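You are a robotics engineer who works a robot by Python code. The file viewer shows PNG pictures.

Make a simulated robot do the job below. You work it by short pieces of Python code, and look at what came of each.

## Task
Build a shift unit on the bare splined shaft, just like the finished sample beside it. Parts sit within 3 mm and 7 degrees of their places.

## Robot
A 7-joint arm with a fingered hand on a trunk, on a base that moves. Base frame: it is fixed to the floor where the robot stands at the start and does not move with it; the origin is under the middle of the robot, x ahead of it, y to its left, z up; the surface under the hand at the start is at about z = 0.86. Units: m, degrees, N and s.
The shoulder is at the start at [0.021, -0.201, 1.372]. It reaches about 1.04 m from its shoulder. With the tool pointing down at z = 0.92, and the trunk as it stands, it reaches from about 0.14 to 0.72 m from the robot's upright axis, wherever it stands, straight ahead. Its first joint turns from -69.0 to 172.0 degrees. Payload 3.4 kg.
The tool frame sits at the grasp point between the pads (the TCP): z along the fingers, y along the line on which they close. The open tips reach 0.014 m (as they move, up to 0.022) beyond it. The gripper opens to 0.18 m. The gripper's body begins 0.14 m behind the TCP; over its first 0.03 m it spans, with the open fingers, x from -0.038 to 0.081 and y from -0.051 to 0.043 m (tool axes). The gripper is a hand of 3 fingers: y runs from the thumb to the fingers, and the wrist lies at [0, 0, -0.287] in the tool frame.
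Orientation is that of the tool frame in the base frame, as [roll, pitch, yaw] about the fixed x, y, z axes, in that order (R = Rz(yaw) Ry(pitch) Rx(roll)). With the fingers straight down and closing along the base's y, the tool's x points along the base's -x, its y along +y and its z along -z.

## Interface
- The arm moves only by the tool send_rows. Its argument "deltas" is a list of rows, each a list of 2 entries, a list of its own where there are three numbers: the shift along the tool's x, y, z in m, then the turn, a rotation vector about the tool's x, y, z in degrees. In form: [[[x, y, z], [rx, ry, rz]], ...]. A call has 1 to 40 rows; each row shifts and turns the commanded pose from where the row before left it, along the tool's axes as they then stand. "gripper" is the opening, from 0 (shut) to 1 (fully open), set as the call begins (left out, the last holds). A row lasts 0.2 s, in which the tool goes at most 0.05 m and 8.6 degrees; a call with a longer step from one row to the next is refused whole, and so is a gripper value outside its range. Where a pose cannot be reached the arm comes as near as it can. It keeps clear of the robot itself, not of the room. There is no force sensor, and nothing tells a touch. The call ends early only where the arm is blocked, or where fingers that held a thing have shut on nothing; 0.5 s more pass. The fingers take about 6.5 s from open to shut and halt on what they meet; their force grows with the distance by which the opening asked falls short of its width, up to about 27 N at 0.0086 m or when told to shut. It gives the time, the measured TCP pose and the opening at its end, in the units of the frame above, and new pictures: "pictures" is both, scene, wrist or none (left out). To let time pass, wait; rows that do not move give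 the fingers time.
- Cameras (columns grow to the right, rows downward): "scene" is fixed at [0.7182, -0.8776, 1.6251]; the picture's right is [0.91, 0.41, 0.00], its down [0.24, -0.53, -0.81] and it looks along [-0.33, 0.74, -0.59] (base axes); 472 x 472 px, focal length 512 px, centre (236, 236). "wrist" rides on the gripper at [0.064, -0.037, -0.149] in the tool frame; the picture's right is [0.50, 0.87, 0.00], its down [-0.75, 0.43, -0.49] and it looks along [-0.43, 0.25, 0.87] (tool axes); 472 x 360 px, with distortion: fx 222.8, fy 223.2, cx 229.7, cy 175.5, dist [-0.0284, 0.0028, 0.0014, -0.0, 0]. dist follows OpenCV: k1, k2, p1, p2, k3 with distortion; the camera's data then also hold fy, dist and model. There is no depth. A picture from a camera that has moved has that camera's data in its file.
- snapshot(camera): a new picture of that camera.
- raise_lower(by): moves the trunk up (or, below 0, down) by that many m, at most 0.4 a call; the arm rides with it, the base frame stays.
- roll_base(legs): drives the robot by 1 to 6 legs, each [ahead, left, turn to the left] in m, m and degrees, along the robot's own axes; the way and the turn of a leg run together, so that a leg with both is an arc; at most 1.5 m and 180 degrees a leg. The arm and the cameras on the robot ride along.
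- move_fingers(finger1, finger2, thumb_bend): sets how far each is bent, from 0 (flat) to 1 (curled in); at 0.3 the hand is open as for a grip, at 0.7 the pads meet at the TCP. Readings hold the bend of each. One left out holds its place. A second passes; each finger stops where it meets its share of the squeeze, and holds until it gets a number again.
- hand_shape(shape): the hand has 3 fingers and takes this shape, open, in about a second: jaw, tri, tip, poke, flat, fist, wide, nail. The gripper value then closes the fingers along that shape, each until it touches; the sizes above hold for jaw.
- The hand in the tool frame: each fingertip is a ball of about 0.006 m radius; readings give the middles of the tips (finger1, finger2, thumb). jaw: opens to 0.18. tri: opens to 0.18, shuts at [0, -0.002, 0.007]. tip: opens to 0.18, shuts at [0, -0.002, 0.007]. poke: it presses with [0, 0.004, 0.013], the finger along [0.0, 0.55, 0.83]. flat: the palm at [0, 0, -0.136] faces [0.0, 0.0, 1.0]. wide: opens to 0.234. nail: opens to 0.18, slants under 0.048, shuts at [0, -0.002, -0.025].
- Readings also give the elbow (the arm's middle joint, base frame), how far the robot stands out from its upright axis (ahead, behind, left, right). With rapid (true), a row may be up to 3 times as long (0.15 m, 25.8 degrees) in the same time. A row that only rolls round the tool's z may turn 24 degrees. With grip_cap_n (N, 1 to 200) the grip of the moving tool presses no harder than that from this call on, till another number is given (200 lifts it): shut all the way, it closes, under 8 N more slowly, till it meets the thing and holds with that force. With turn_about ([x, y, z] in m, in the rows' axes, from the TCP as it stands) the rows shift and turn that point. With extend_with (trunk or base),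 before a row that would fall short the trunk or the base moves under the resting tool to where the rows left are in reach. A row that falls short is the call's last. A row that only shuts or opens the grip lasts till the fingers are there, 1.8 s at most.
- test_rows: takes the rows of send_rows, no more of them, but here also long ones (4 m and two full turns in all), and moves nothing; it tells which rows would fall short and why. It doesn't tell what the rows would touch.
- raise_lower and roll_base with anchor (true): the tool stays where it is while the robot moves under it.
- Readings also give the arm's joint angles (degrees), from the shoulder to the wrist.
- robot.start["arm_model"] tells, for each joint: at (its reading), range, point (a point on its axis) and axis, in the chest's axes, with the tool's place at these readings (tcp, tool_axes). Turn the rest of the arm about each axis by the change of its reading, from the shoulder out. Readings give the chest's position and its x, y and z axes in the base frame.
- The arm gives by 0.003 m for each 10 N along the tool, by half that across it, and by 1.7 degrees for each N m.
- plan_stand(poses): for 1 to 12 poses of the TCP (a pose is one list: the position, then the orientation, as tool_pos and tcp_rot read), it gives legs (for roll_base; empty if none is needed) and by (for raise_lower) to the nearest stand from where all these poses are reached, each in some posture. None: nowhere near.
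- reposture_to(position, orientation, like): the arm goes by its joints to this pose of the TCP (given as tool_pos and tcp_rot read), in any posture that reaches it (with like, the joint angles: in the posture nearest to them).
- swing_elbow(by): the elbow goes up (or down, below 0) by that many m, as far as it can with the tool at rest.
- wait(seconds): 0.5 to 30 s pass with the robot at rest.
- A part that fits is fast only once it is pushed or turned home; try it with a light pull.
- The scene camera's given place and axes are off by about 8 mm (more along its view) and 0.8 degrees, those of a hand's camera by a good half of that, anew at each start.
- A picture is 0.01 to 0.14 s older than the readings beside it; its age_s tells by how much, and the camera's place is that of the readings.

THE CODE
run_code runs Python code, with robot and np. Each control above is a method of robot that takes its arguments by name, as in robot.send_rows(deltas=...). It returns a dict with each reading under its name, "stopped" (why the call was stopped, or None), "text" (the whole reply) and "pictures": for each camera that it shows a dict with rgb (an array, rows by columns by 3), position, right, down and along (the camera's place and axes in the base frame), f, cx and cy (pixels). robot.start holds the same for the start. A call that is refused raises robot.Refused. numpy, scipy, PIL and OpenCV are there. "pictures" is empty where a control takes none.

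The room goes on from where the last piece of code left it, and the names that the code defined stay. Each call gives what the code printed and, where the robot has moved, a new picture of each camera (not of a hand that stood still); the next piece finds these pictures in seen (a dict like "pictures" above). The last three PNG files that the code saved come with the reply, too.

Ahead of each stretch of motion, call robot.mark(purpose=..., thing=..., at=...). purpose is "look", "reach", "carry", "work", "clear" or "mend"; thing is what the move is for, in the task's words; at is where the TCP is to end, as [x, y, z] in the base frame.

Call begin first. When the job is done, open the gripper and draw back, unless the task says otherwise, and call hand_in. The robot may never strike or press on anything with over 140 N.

Request:
begin()

```text
The code runs in /workdir/runs/start0.
time_s: 0.0
tool_pos: [0.3175, -0.5615, 1.1368]
tcp_rot: [180.0, -0.1, -179.9]
opening: 0.1797
shape: jaw
bend: [0.3, 0.3, 0.3]
fingertips: [[0.0834, 0.0475, 0.0069], [-0.0827, 0.0479, 0.0075], [-0.0001, -0.0957, 0.0067]]
joint angles: [69.8, 106.6, -64.5, 124.5, 97.7, -91.8, -70.7]
elbow: [-0.0522, -0.5792, 1.4146]
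trunk travel left (down, up): [-0.478, 0.065]
robot x, y, heading: [0.0003, -0.0004, -0.0]
stands out: [0.409, 0.257, 0.237, 0.666]
chest position: [0.001, -0.0083, 1.3722]
chest axes: [[1.0, 0.0, -0.003], [0.0, 1.0, 0.0064], [0.003, -0.0064, 1.0]]
at 0 s; pictures: scene, wrist
```

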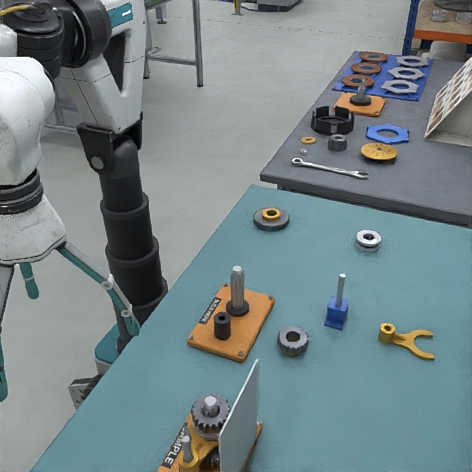

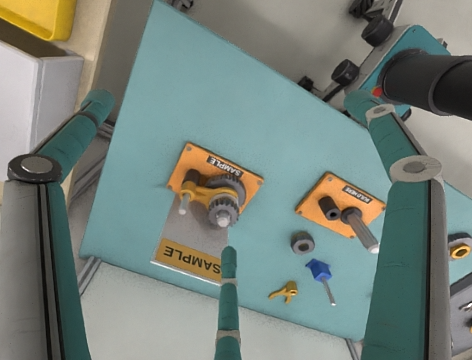

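```python
from PIL import Image
import cv2
print(robot.start.keys())
for k,v in robot.start['pictures'].items():
    print(k,{a:b for a,b in v.items() if a!='rgb'})
print(robot.start['arm_model'])
def zoom(pic,box,s,name):
    im=Image.fromarray(pic['rgb'] if isinstance(pic,dict) else pic).crop(box)
    im=im.resize((im.width*s,im.height*s),Image.BICUBIC); im.save(name)
S0=robot.start['pictures']['scene'];W0=robot.start['pictures']['wrist']
zoom(S0,(140,190,460,472),4,'a.png')
zoom(W0,(140,120,300,300),6,'b.png')
zoom(W0,(260,150,472,330),5,'c.png')
```

```text
dict_keys(['stopped', 'text', 'time_s', 'tool_pos', 'tcp_rot', 'opening', 'shape', 'bend', 'fingertips', 'joint angles', 'elbow', 'trunk travel left (down, up)', 'robot x, y, heading', 'stands out', 'chest position', 'chest axes', 'pictures', 'arm_model'])
scene {'position': array([ 0.7182, -0.8776,  1.6251]), 'right': array([0.9137, 0.4064, 0.    ]), 'down': array([ 0.2378, -0.5347, -0.8109]), 'along': array([-0.3296,  0.7409, -0.5852]), 'f': 512.3, 'cx': 236.0, 'cy': 236.0, 'age_s': 0.108}
wrist {'position': array([ 0.2533, -0.599 ,  1.2856]), 'right': array([-0.5005,  0.8658,  0.0013]), 'down': array([0.7553, 0.4358, 0.4895]), 'along': array([ 0.4231,  0.2459, -0.872 ]), 'f': 222.8, 'cx': 229.7, 'cy': 175.5, 'fy': 223.2, 'dist': array([-0.0284,  0.0028,  0.0014, -0.    ,  0.    ]), 'model': 'radial', 'age_s': 0.044}
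{'at': [69.82, 106.58, -64.52, 124.51, 97.69, -91.79, -70.74], 'range': [[-66.0, 170.0], [-23.0, 147.0], [-147.0, 147.0], [2.0, 144.0], [-164.0, 164.0], [-115.0, 115.0], [-172.0, 172.0]], 'point': [[0.0189, -0.1173, 0.0013], [0.0189, -0.1922, 0.0018], [-0.012, -0.3028, 0.0139], [-0.0533, -0.569, 0.0454], [0.0642, -0.5614, 0.0535], [0.314, -0.5441, 0.0615], [0.3142, -0.5449, 0.0065]], 'axis': [[0.0, -1.0, 0.0064], [-0.3443, -0.006, -0.9388], [-0.268, -0.9578, 0.1043], [-0.0763, 0.1291, 0.9887], [0.9432, 0.3309, 0.0296], [0.3306, -0.9437, 0.0134], [0.0029, -0.0132, -0.9999]], 'slides': [False, False, False, False, False, False, False], 'tcp': [0.3149, -0.5479, -0.2256], 'tool_axes': [[-1.0, -0.0009, -0.0029], [-0.0008, 0.9999, -0.0132], [0.0029, -0.0132, -0.9999]]}
at 0 s; pictures: a.png, b.png, c.png
```

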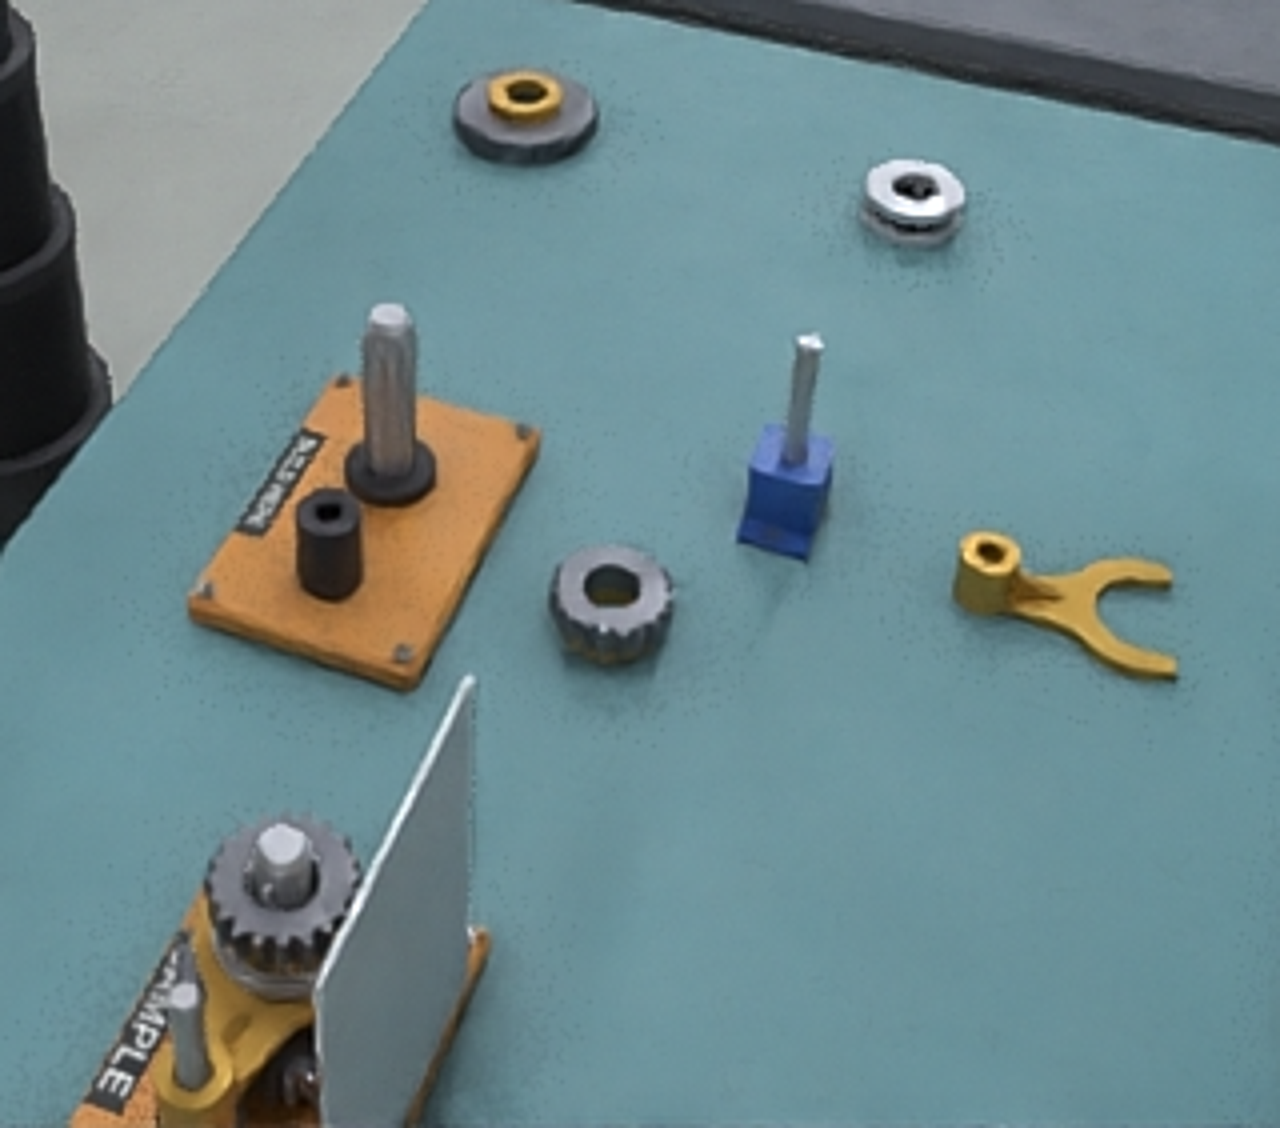

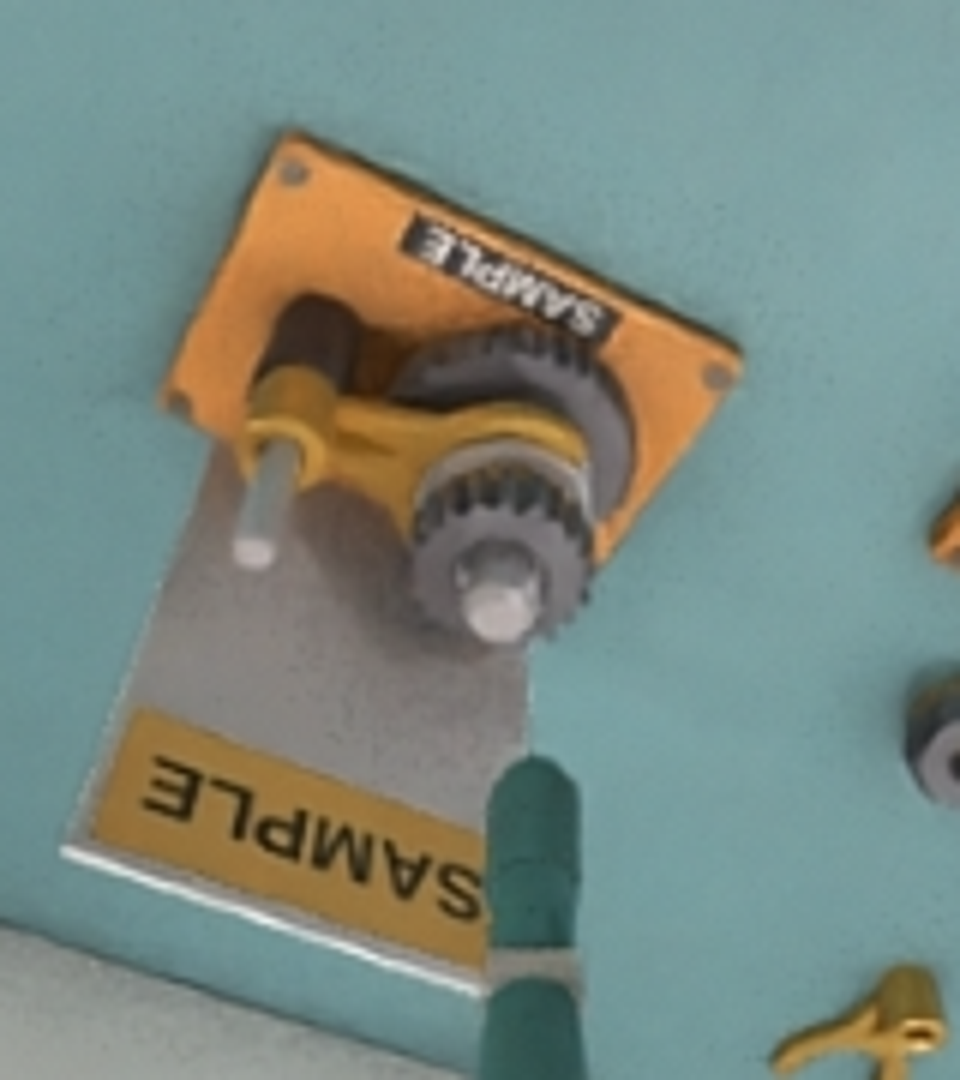

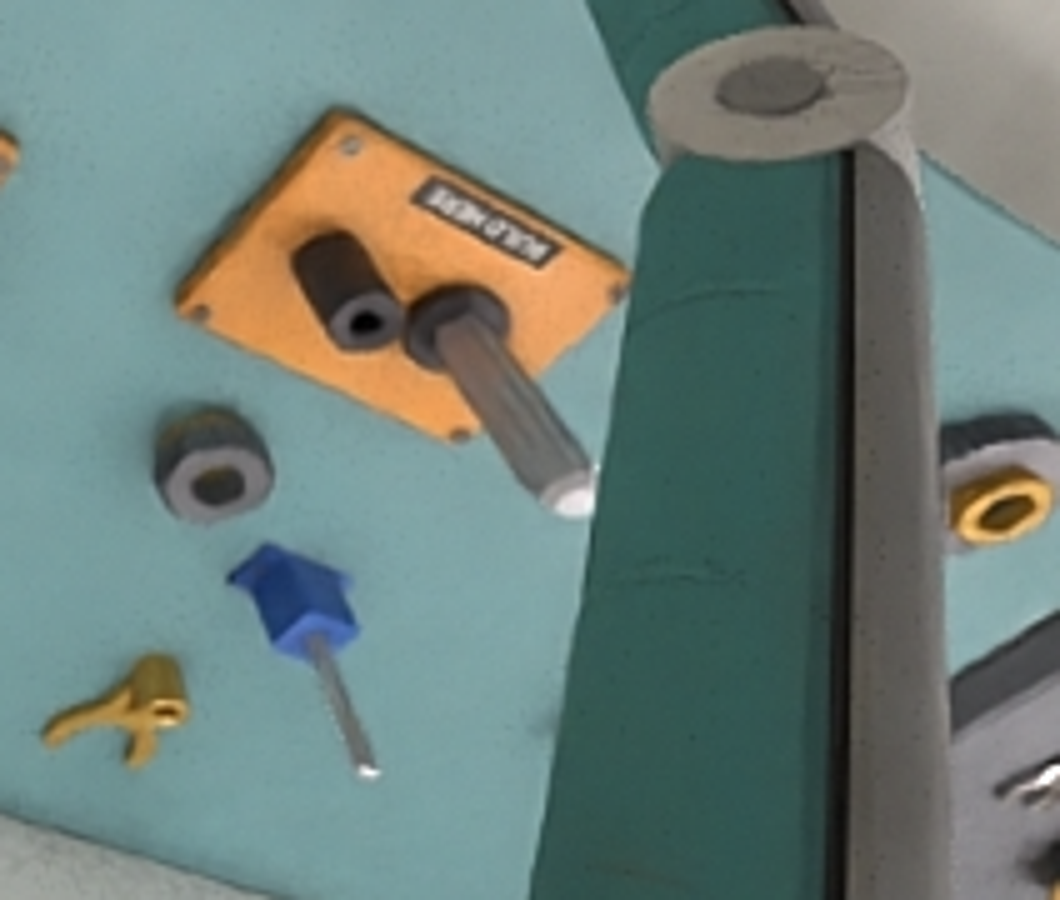

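```python
from scipy.spatial.transform import Rotation as Rot
def snap(cam):
    r=robot.snapshot(camera=cam); return r['pictures'][cam]
a=[snap('scene') for i in range(8)]
b=[snap('wrist') for i in range(8)]
print(np.std([x['rgb'].astype(float) for x in a],axis=0).mean(),np.std([x['rgb'].astype(float) for x in b],axis=0).mean())
def avg(l):
    p=dict(l[-1]); p['rgb']=np.mean([x['rgb'].astype(float) for x in l],axis=0).round().astype(np.uint8); return p
S0=avg(a);W0=avg(b)
def ray(p,u,v):
    if 'dist' in p:
        K=np.array([[p['f'],0,p['cx']],[0,p['fy'],p['cy']],[0,0,1]])
        x,y=cv2.undistortPoints(np.array([[[u,v]]],float),K,np.array(p['dist']))[0,0]
    else: x,y=(u-p['cx'])/p['f'],(v-p['cy'])/p['f']
    d=x*p['right']+y*p['down']+p['along']; return np.array(p['position']),d/np.linalg.norm(d)
def onz(p,u,v,z):
    o,d=ray(p,u,v); return o+d*(z-o[2])/d[2]
def proj(p,X):
    X=np.atleast_2d(X)-p['position']; x=X@p['right']/(X@p['along']); y=X@p['down']/(X@p['along'])
    if 'dist' in p:
        k1,k2,p1,p2,k3=p['dist']; r2=x*x+y*y; s=1+k1*r2+k2*r2*r2+k3*r2**3
        x,y=x*s+2*p1*x*y+p2*(r2+2*x*x), y*s+p1*(r2+2*y*y)+2*p2*x*y
    return np.stack([p['cx']+p['f']*x,p['cy']+p.get('fy',p['f'])*y],1)
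def tri(obs):
    A=np.zeros((3,3));bb=np.zeros(3)
    for p,u,v in obs:
        o,d=ray(p,u,v);M=np.eye(3)-np.outer(d,d);A+=M;bb+=M@o
    X=np.linalg.solve(A,bb)
    return X,[np.round(proj(p,X)[0]-[u,v],1) for p,u,v in obs]
from PIL import ImageDraw
def zg(pic,box,s,name,step=10,curves=[],gamma=1.0):
    rgb=pic['rgb'] if isinstance(pic,dict) else pic
    if gamma!=1: rgb=(255*(rgb/255.)**gamma).astype(np.uint8)
    im=Image.fromarray(rgb).crop(box)
    im=im.resize((im.width*s,im.height*s),Image.LANCZOS); d=ImageDraw.Draw(im)
    for u in range((box[0]//step+1)*step,box[2],step):
        x=(u-box[0]+.5)*s; d.line([x,0,x,8],fill='red'); d.text((x+2,8),str(u),fill='red')
        for v in range((box[1]//step+1)*step,box[3],step):
            y=(v-box[1]+.5)*s; d.ellipse([x-1,y-1,x+1,y+1],fill='red')
    for v in range((box[1]//step+1)*step,box[3],step):
        y=(v-box[1]+.5)*s; d.line([0,y,8,y],fill='red'); d.text((10,y-5),str(v),fill='red')
    for c in curves:
        q=(proj(pic,c)-box[:2]+.5)*s
        if len(q)==1: d.ellipse([q[0,0]-2,q[0,1]-2,q[0,0]+2,q[0,1]+2],fill=(0,255,0))
        else: d.line([tuple(x) for x in q],fill=(0,255,0))
    im.save(name)
zg(S0,(180,255,320,375),8,'a.png')
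zg(W0,(140,125,290,300),7,'b.png')
zg(W0,(260,160,400,320),7,'c.png')
print(robot.wait.__doc__)
```

```text
1.0027677921905092 2.7907399292161177
None
at 0 s; pictures: a.png, b.png, c.png
```

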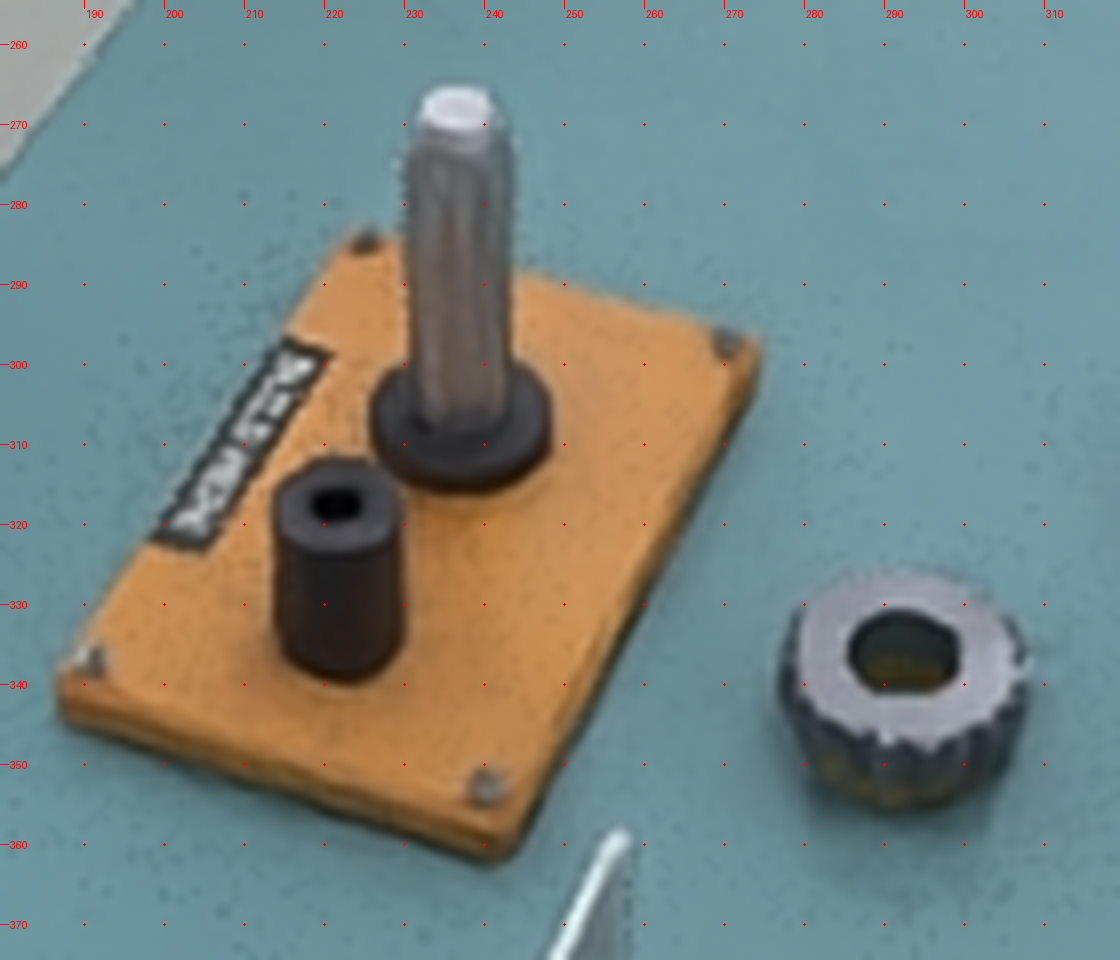

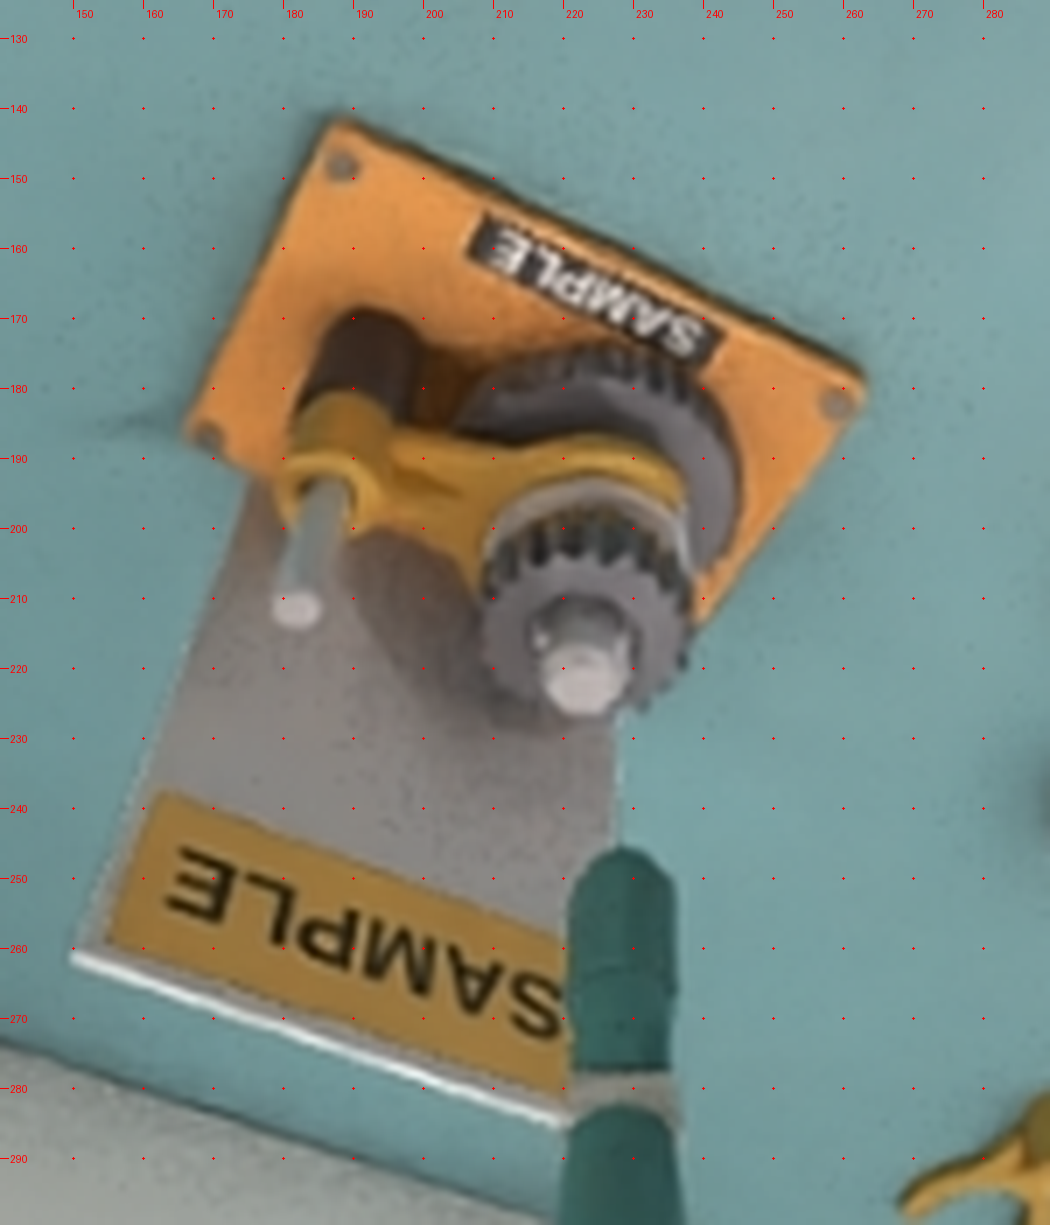

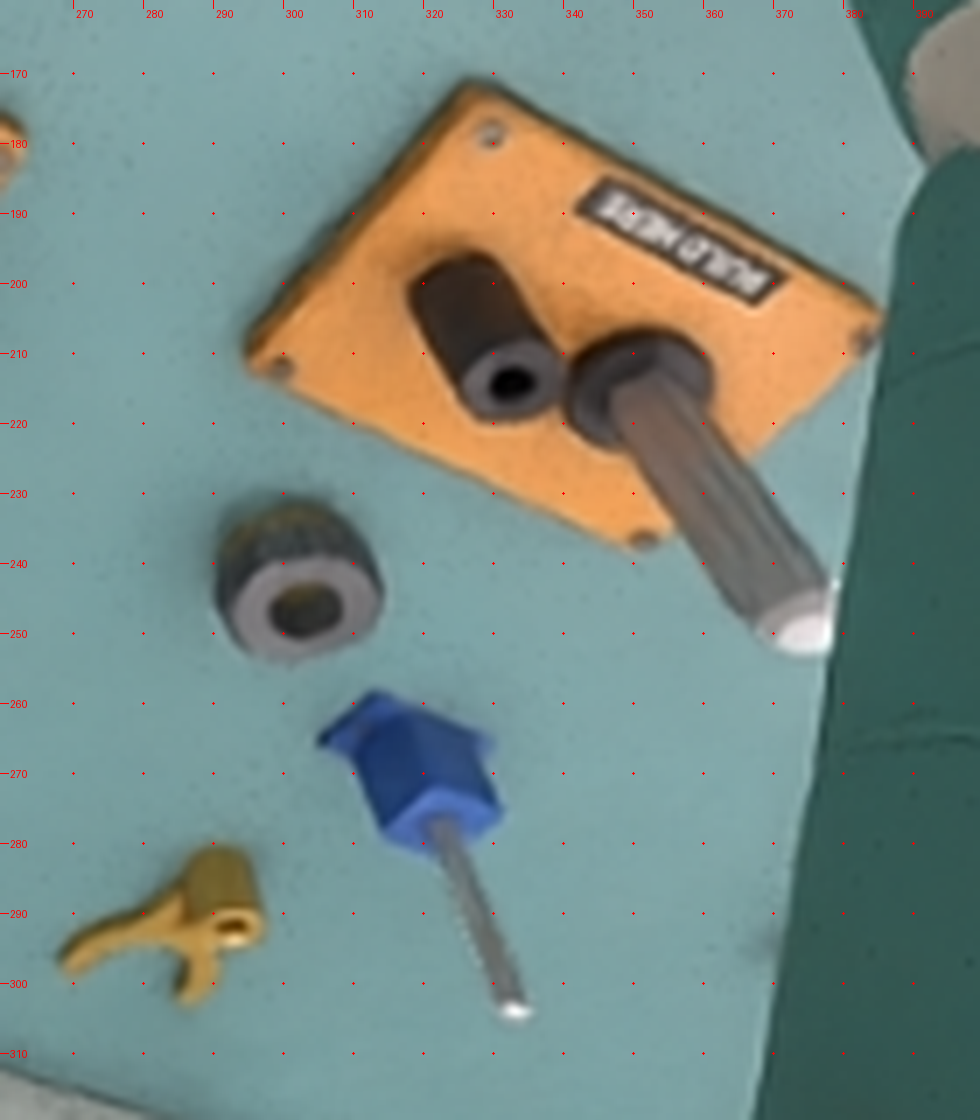

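```python
zg(S0,(310,262,445,372),8,'a.png')
zg(S0,(245,195,395,262),8,'b.png')
zg(S0,(150,350,275,472),8,'c.png')
pts={'s1':((190.7,337),(329.7,178.7)),'s2':((240.3,352.7),(299.6,212)),'s3':((270.3,297.3),(351.5,236.5)),'s4':((225,284.7),(382.7,208)),
'boss':((221.5,317.6),(332.7,214.2)),'shaft':((236.6,268),(375,249.7)),'sg':((292.5,336),(303.2,246.5)),'smp':((210.5,401),(222.5,222))}
for k,(s,w) in pts.items(): print(k,tri([(S0,*s),(W0,*w)]))
```

```text
s1 (array([ 0.3537923 , -0.28361702,  0.87453115]), [array([-1.6,  3.8]), array([2.9, 2.5])])
s2 (array([ 0.45857857, -0.28201894,  0.87473185]), [array([-1.7,  4.4]), array([2.8, 2.7])])
s3 (array([ 0.45559797, -0.11045135,  0.87024364]), [array([-0.7,  3.9]), array([2.9, 2.3])])
s4 (array([ 0.35016041, -0.11350265,  0.87109926]), [array([-0.7,  3.7]), array([3.4, 2.2])])
boss (array([ 0.40594376, -0.24944303,  0.91739187]), [array([-1.2,  3.8]), array([2.9, 2.5])])
shaft (array([ 0.40419015, -0.17072987,  0.98078302]), [array([-0.4,  3.6]), array([3.5, 2.5])])
sg (array([ 0.53769412, -0.2090263 ,  0.8830104 ]), [array([-1.2,  4.3]), array([2.6, 2.5])])
smp (array([ 0.49171741, -0.47014785,  0.98321939]), [array([-2.7,  4.4]), array([2.6, 3.2])])
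at 0 s; pictures: a.png, b.png, c.png
```

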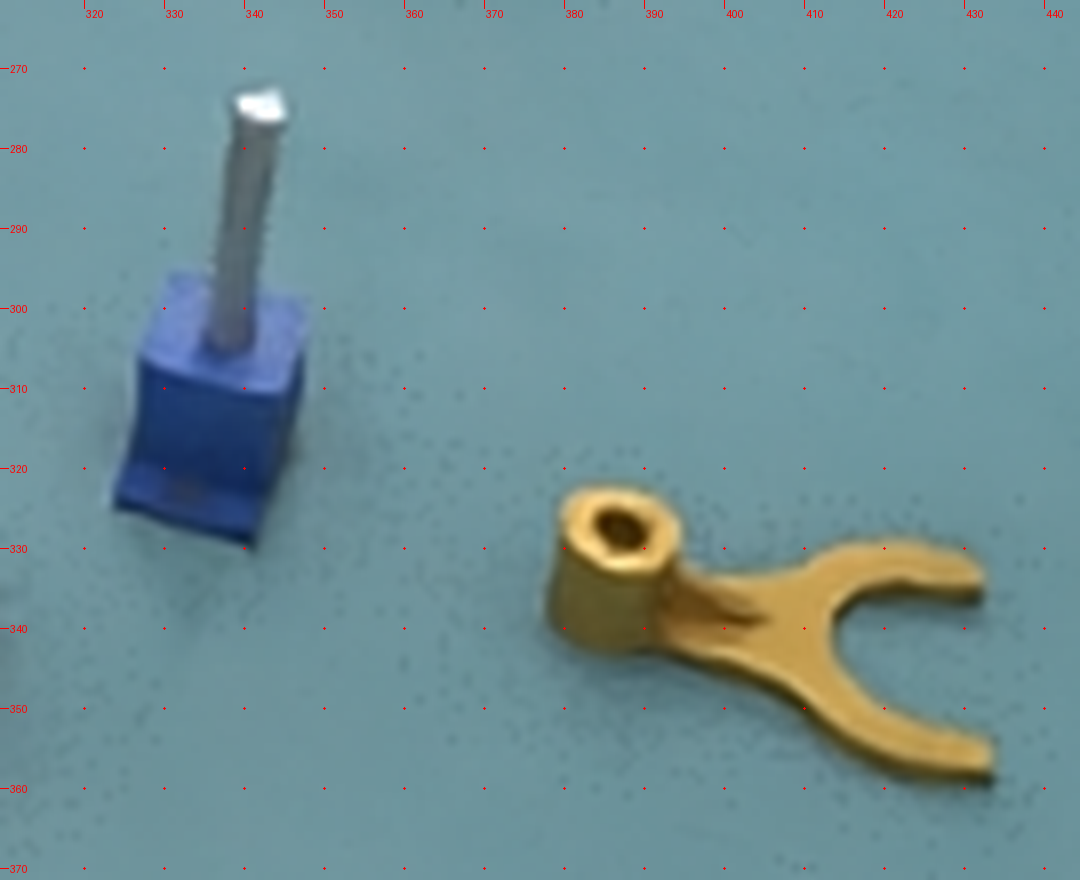

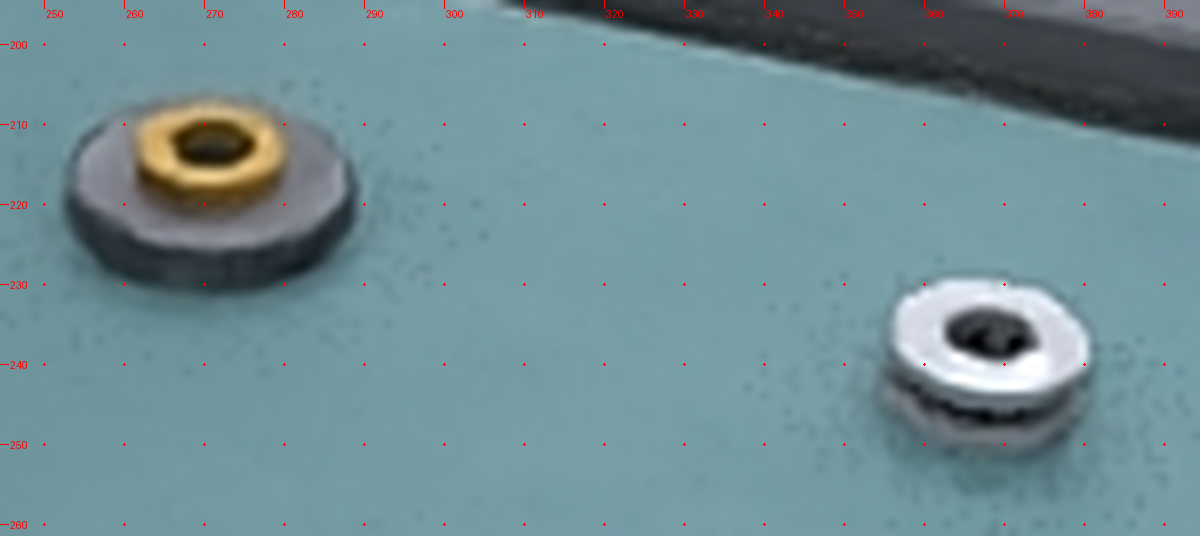

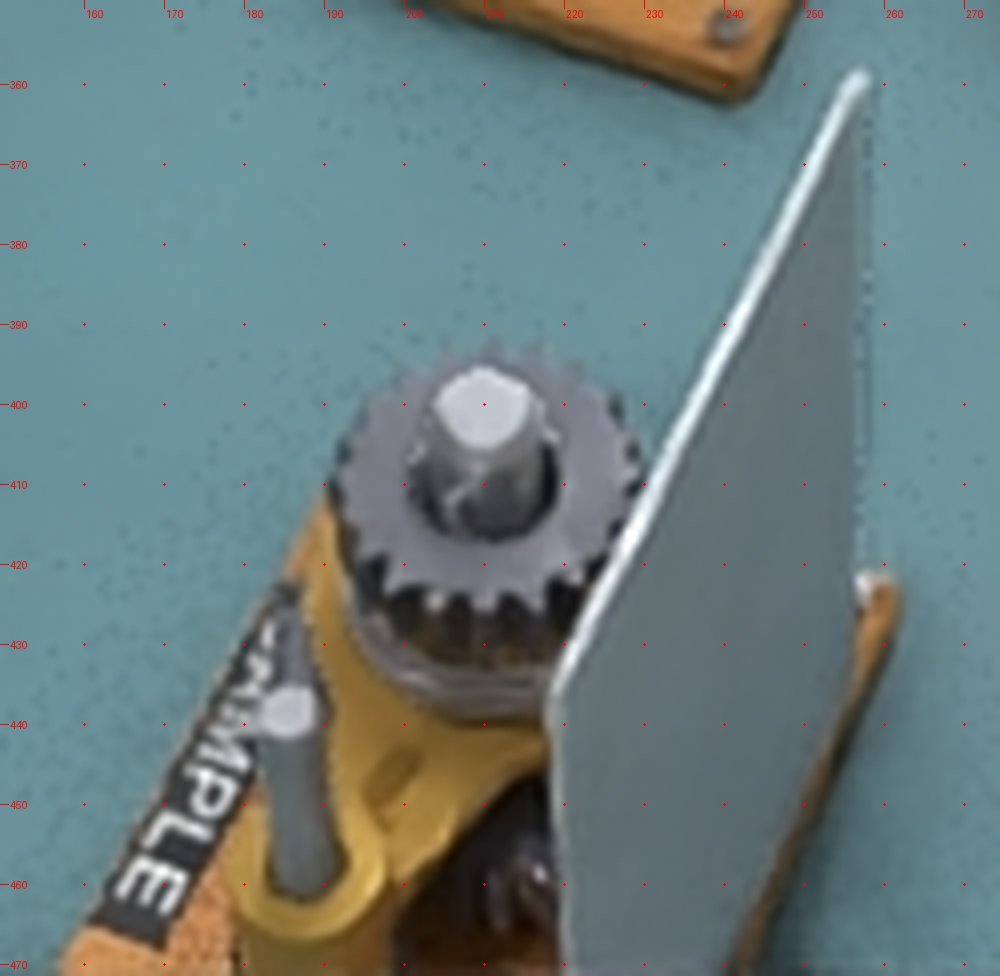

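```python
for k,(u,v,z) in {'big':(271,212.5,.882),'sleeve':(368.3,236,.882),'forkhub':(387,327.5,.89),'railbase':(338,303.5,.90),'tip1':(432,333.5,.865),'tip2':(433.3,356,.865),'sg':(292.5,336,.883)}.items(): print(k,onz(S0,u,v,z).round(4))
print(tri([(S0,342,274.5),(W0,333,303.7)]),tri([(S0,387,327.5),(W0,292.7,291.8)]),tri([(S0,219.5,436),(W0,150,261.3)]))
def Rof(r): return Rot.from_euler('xyz',r['tcp_rot'],degrees=True)
def Rd(delta): return Rot.from_euler('xyz',[180,0,180+delta],degrees=True)
last=robot.start
cmd=[np.array(last['tool_pos'],float),Rof(last)]
def rows_for(poses,c=None):
    p,R=c or cmd; rows=[]
    for q,Q in poses:
        rows.append([R.inv().apply(np.array(q)-p).tolist(),np.degrees((R.inv()*Q).as_rotvec()).tolist()]); p,R=np.array(q,float),Q
    return rows
for name,ps in {'big':[((.34,.14,1.0),Rd(-30)),((.34,.14,.88),Rd(-30))],'big60':[((.34,.14,1.0),Rd(60)),((.34,.14,.88),Rd(60))],'sleeve':[((.56,.17,1.0),Rd(0)),((.56,.17,.88),Rd(0))],'fork':[((.68,-.12,1.0),Rd(-30)),((.68,-.12,.89),Rd(-30)),((.68,-.12,1.0),Rd(-30)),((.405,-.30,1.0),Rd(50)),((.405,-.25,.94),Rd(50))]}.items():
    print(name,robot.test_rows(deltas=rows_for(ps))['text'])
zg(W0,(60,70,140,150),10,'a.png');zg(W0,(325,70,405,150),10,'b.png');zg(S0,(0,230,160,420),6,'c.png')
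```

```text
big [0.3411 0.198  0.882 ]
sleeve [0.5993 0.1965 0.882 ]
forkhub [ 0.7003 -0.1071  0.89  ]
railbase [ 0.5963 -0.0903  0.9   ]
tip1 [ 0.7852 -0.0609  0.865 ]
tip2 [ 0.7947 -0.1204  0.865 ]
sg [ 0.5361 -0.1975  0.883 ]
(array([ 0.59652284, -0.09552316,  0.96989879]), [array([-0.4,  4.5]), array([3.1, 3. ])]) (array([ 0.70098926, -0.11482482,  0.88492861]), [array([-0.8,  4.6]), array([2.3, 2.5])]) (array([ 0.55130491, -0.55990259,  1.06175679]), [array([-2.8,  4.3]), array([2.4, 3.1])])
big would fall short: row 1, 2 (row 1: joint 4 at its end (1 is at the shoulder); short by 0.537 m and 23.0 degrees; another posture of the arm reaches the last pose; with extend_with the robot looks for a place from which the rows are in reach)
fingertips at the last pose, as now bent (base frame): [[0.292, 0.223, 0.873], [0.435, 0.14, 0.874], [0.291, 0.057, 0.874]]
big60 would fall short: row 1, 2 (row 1: joint 4 at its end (1 is at the shoulder); short by 0.537 m and 45.0 degrees; another posture of the arm reaches the last pose; with extend_with the robot looks for a place from which the rows are in reach)
fingertips at the last pose, as now bent (base frame): [[0.256, 0.092, 0.874], [0.339, 0.236, 0.874], [0.423, 0.092, 0.874]]
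sleeve every row is in reach
fingertips at the last pose, as now bent (base frame): [[0.476, 0.218, 0.874], [0.642, 0.218, 0.874], [0.559, 0.074, 0.874]]
fork every row is in reach
fingertips at the last pose, as now bent (base frame): [[0.314, -0.283, 0.934], [0.421, -0.156, 0.934], [0.477, -0.312, 0.935]]
at 0 s; pictures: scene, wrist, a.png, b.png, c.png
```

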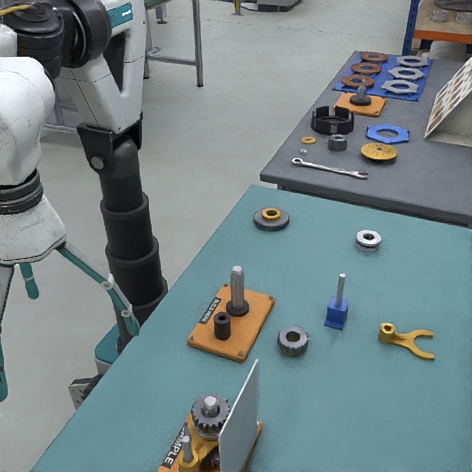

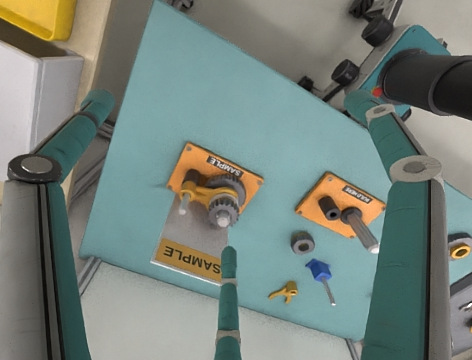

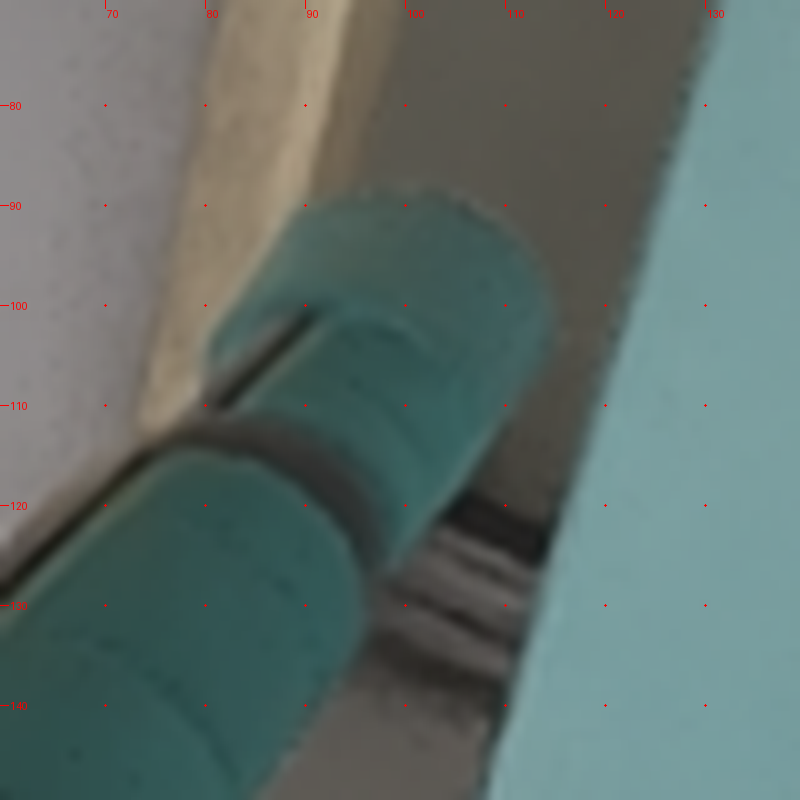

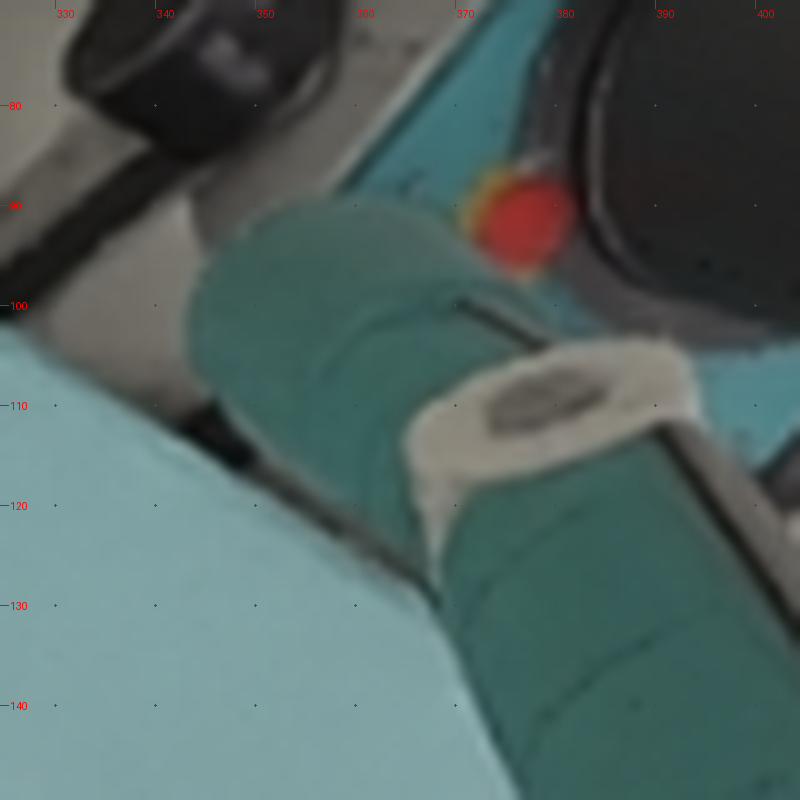

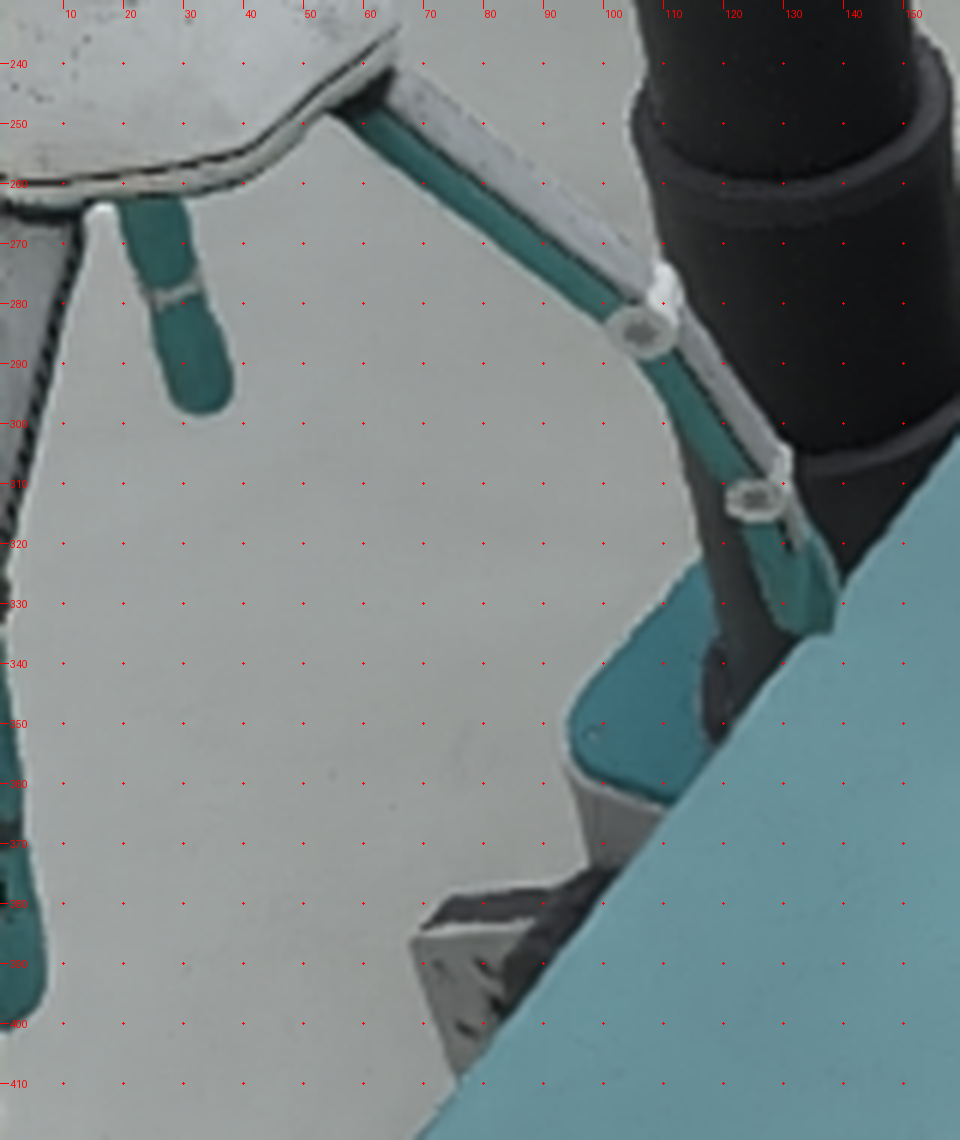

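```python
from scipy.spatial.transform import Slerp
from scipy.ndimage import uniform_filter1d
def path(wps,v=0.035,w=7.0,blend=0.02,c=None,ease=True):
    """wps: list of (pos,Rot[,speed]); returns list of poses, one per row"""
    c=c or cmd
    P=[np.array(c[0],float)]+[np.array(x[0],float) for x in wps]; Rs=[c[1]]+[x[1] for x in wps]
    T=[0]
    for i,x in enumerate(wps):
        vv=x[2] if len(x)>2 else v
        T.append(T[-1]+max(np.linalg.norm(P[i+1]-P[i])/vv,np.degrees((Rs[i].inv()*Rs[i+1]).magnitude())/w,1e-3))
    T=np.array(T);P=np.array(P);sl=Slerp(T,Rot.concatenate(Rs))
    def pos(t):
        for i in range(1,len(T)-1):
            l0=np.linalg.norm(P[i]-P[i-1]);l1=np.linalg.norm(P[i+1]-P[i])
            if blend<=0 or min(l0,l1)<1e-5: continue
            f0=min(.5,blend/l0);f1=min(.5,blend/l1)
            t0=T[i]-f0*(T[i]-T[i-1]);t1=T[i]+f1*(T[i+1]-T[i])
            if t0<t<t1:
                s=.5*(t-t0)/(T[i]-t0) if t<T[i] else .5+.5*(t-T[i])/(t1-T[i])
                a=P[i]+f0*(P[i-1]-P[i]);b=P[i]+f1*(P[i+1]-P[i])
                return (1-s)**2*a+2*s*(1-s)*P[i]+s*s*b
        return np.array([np.interp(t,T,P[:,k]) for k in range(3)])
    if ease and T[-1]>2.0:
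        n=int(np.ceil(T[-1]-2.0)); st=np.array([.33,.67]+[1]*n+[.67,.33])
    else: st=np.ones(max(1,int(np.ceil(T[-1]))))
    ts=np.minimum(np.cumsum(st)/st.sum()*T[-1],T[-1])
    return [(pos(t),sl(t)) for t in ts]
def show(r):
    print('t',r['time_s'],'pos',r['tool_pos'],'rot',r['tcp_rot'],'open',r['opening'],'err mm',((np.array(r['tool_pos'])-cmd[0])*1000).round(1),'stopped',r['stopped'])
def go(wps,gripper=None,v=0.035,w=7.0,blend=0.02,pad=0,ease=True,**kw):
    global last,cmd
    ps=path(wps,v,w,blend,ease=ease); rows=rows_for(ps)+[[[0,0,0],[0,0,0]]]*pad
    if gripper is not None: kw['gripper']=gripper
    r=robot.send_rows(deltas=rows,**kw); last=r
    cmd=[ps[-1][0].copy(),ps[-1][1]]; show(r)
    if r['stopped'] or 'short' in r['text']:
        print(r['text']); cmd=[np.array(r['tool_pos'],float),Rof(r)]
    return r
def test(wps): print(robot.test_rows(deltas=rows_for([(x[0],x[1]) for x in wps]))['text'].split('\n')[0])
test([((.39,-.42,1.08),Rd(-10)),((.40,-.21,1.03),Rd(-30)),((.39,0,1.02),Rd(-30)),((.34,.19,.96),Rd(-30)),((.34,.19,.88),Rd(-30))])
test([((.39,-.42,1.08),Rd(0)),((.40,-.21,1.03),Rd(20)),((.39,0,1.02),Rd(40)),((.34,.19,.96),Rd(60)),((.34,.19,.88),Rd(60))])
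for d in (-60,-30,0,30,60):
    test([((.45,-.2,1.05),Rd(d)),((.70,-.115,.98),Rd(d)),((.70,-.115,.88),Rd(d))])
    test([((.45,-.2,1.05),Rd(d)),((.60,.19,.98),Rd(d)),((.60,.19,.88),Rd(d))])
```

```text
every row is in reach
every row is in reach
every row is in reach
every row is in reach
every row is in reach
every row is in reach
every row is in reach
every row is in reach
every row is in reach
every row is in reach
every row is in reach
every row is in reach
at 0 s; pictures: scene, wrist
```

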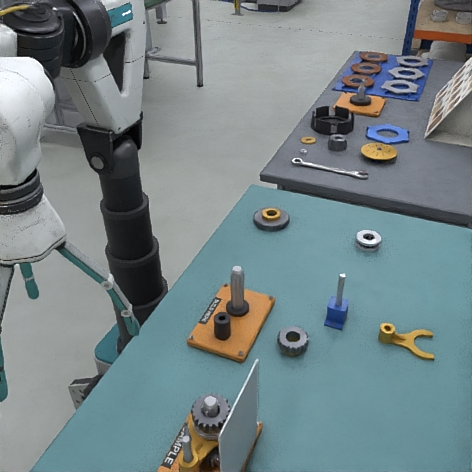

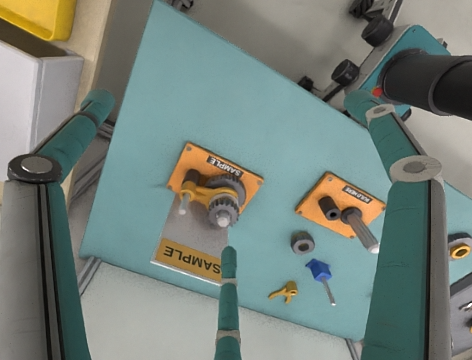

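```python
V={}
def look(name,n=6,scene=True):
    w=avg([snap('wrist') for i in range(n)]); w['r']={k:v for k,v in last.items() if k!='pictures'}; w['cmd']=[cmd[0].copy(),cmd[1]]
    V['W'+name]=w
    if scene:
        s=avg([snap('scene') for i in range(3)]); s['r']=w['r']; V['S'+name]=s
    return w
W0['r']=robot.start;W0['cmd']=[cmd[0].copy(),cmd[1]];S0['r']=robot.start;V['W0']=W0;V['S0']=S0
robot.mark(purpose='reach',thing='big gear',at=[0.34,0.19,0.88])
go([((.375,-.43,1.04),Rd(-20))])
w=look('1')
zg(w,(0,0,472,360),3,'a.png',step=20)
```

```text
t 2.7 pos [0.3731, -0.4307, 1.0413] rot [-179.9, -0.2, 160.1] open 0.1797 err mm [-1.9 -0.7  1.3] stopped None
at 3 s; pictures: scene, wrist, a.png
```

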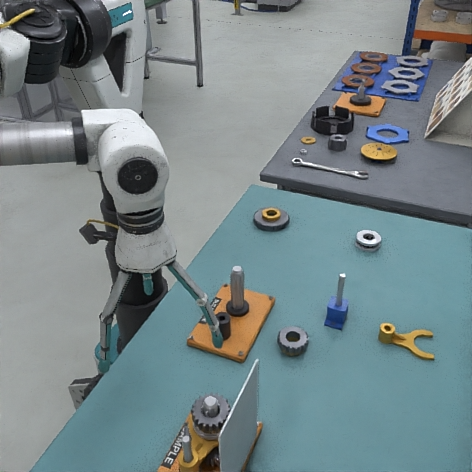

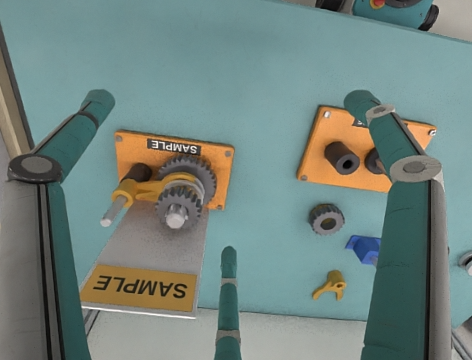

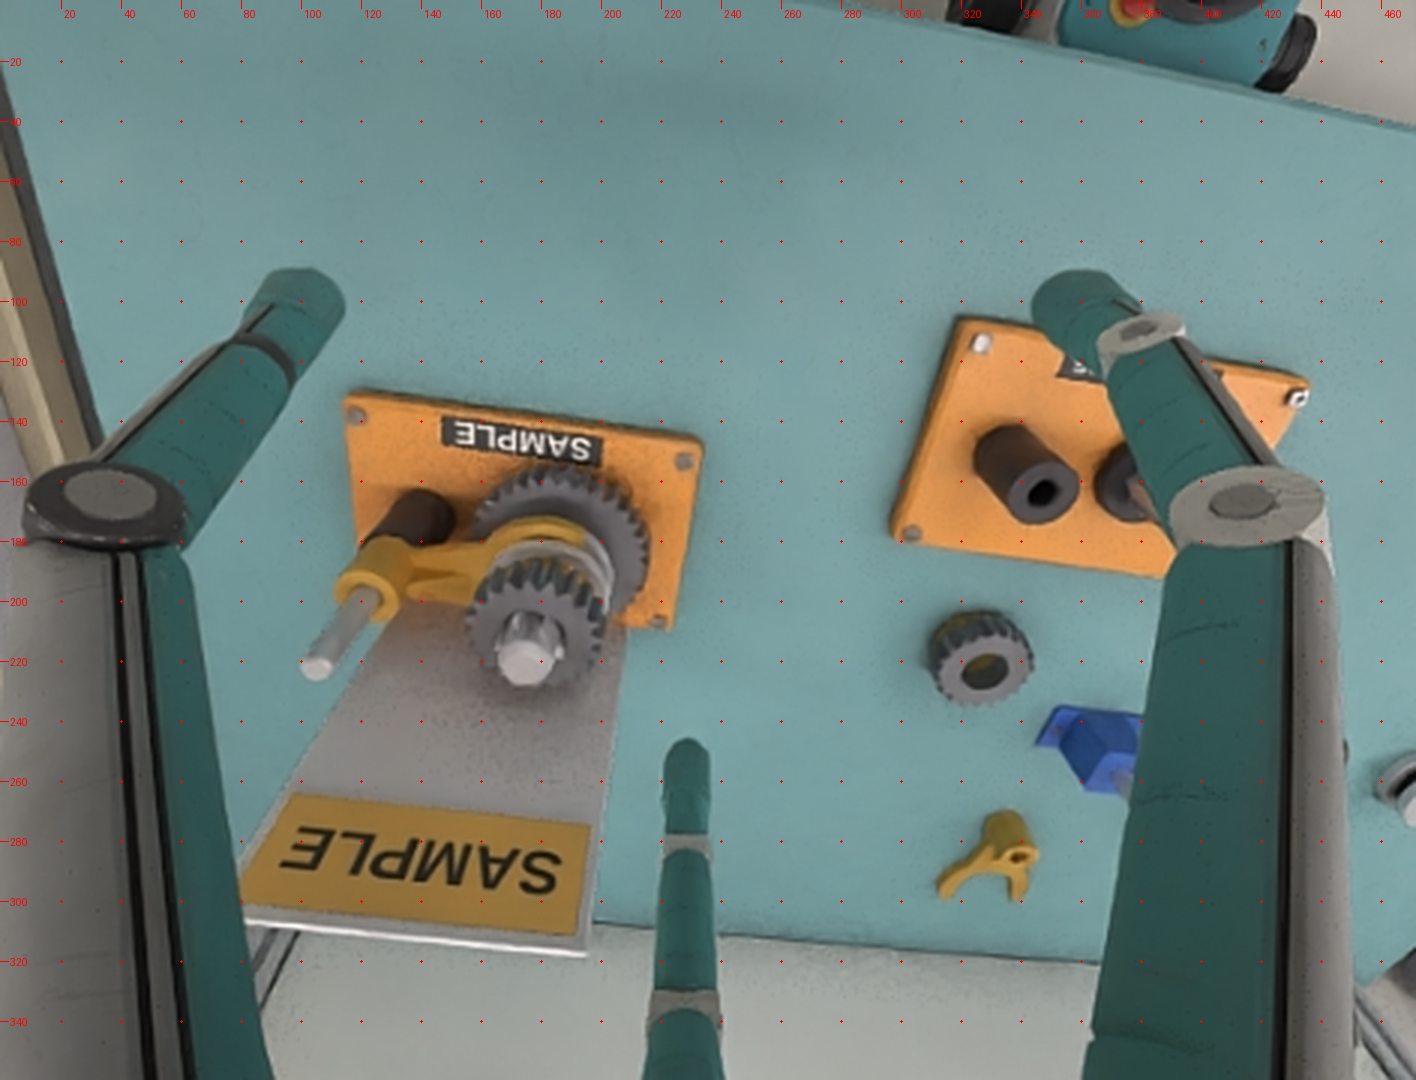

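```python
zg(V['W1'],(90,120,245,240),8,'a.png',gamma=.8)
go([((.41,-.185,1.02),Rd(-30))])
w=look('2')
zg(w,(0,0,472,360),3,'b.png',step=20)
```

```text
t 5.3 pos [0.41, -0.1858, 1.0232] rot [-179.9, 0.4, 150.1] open 0.1797 err mm [ 0.  -0.8  3.2] stopped None
at 5 s; pictures: scene, wrist, a.png, b.png
```

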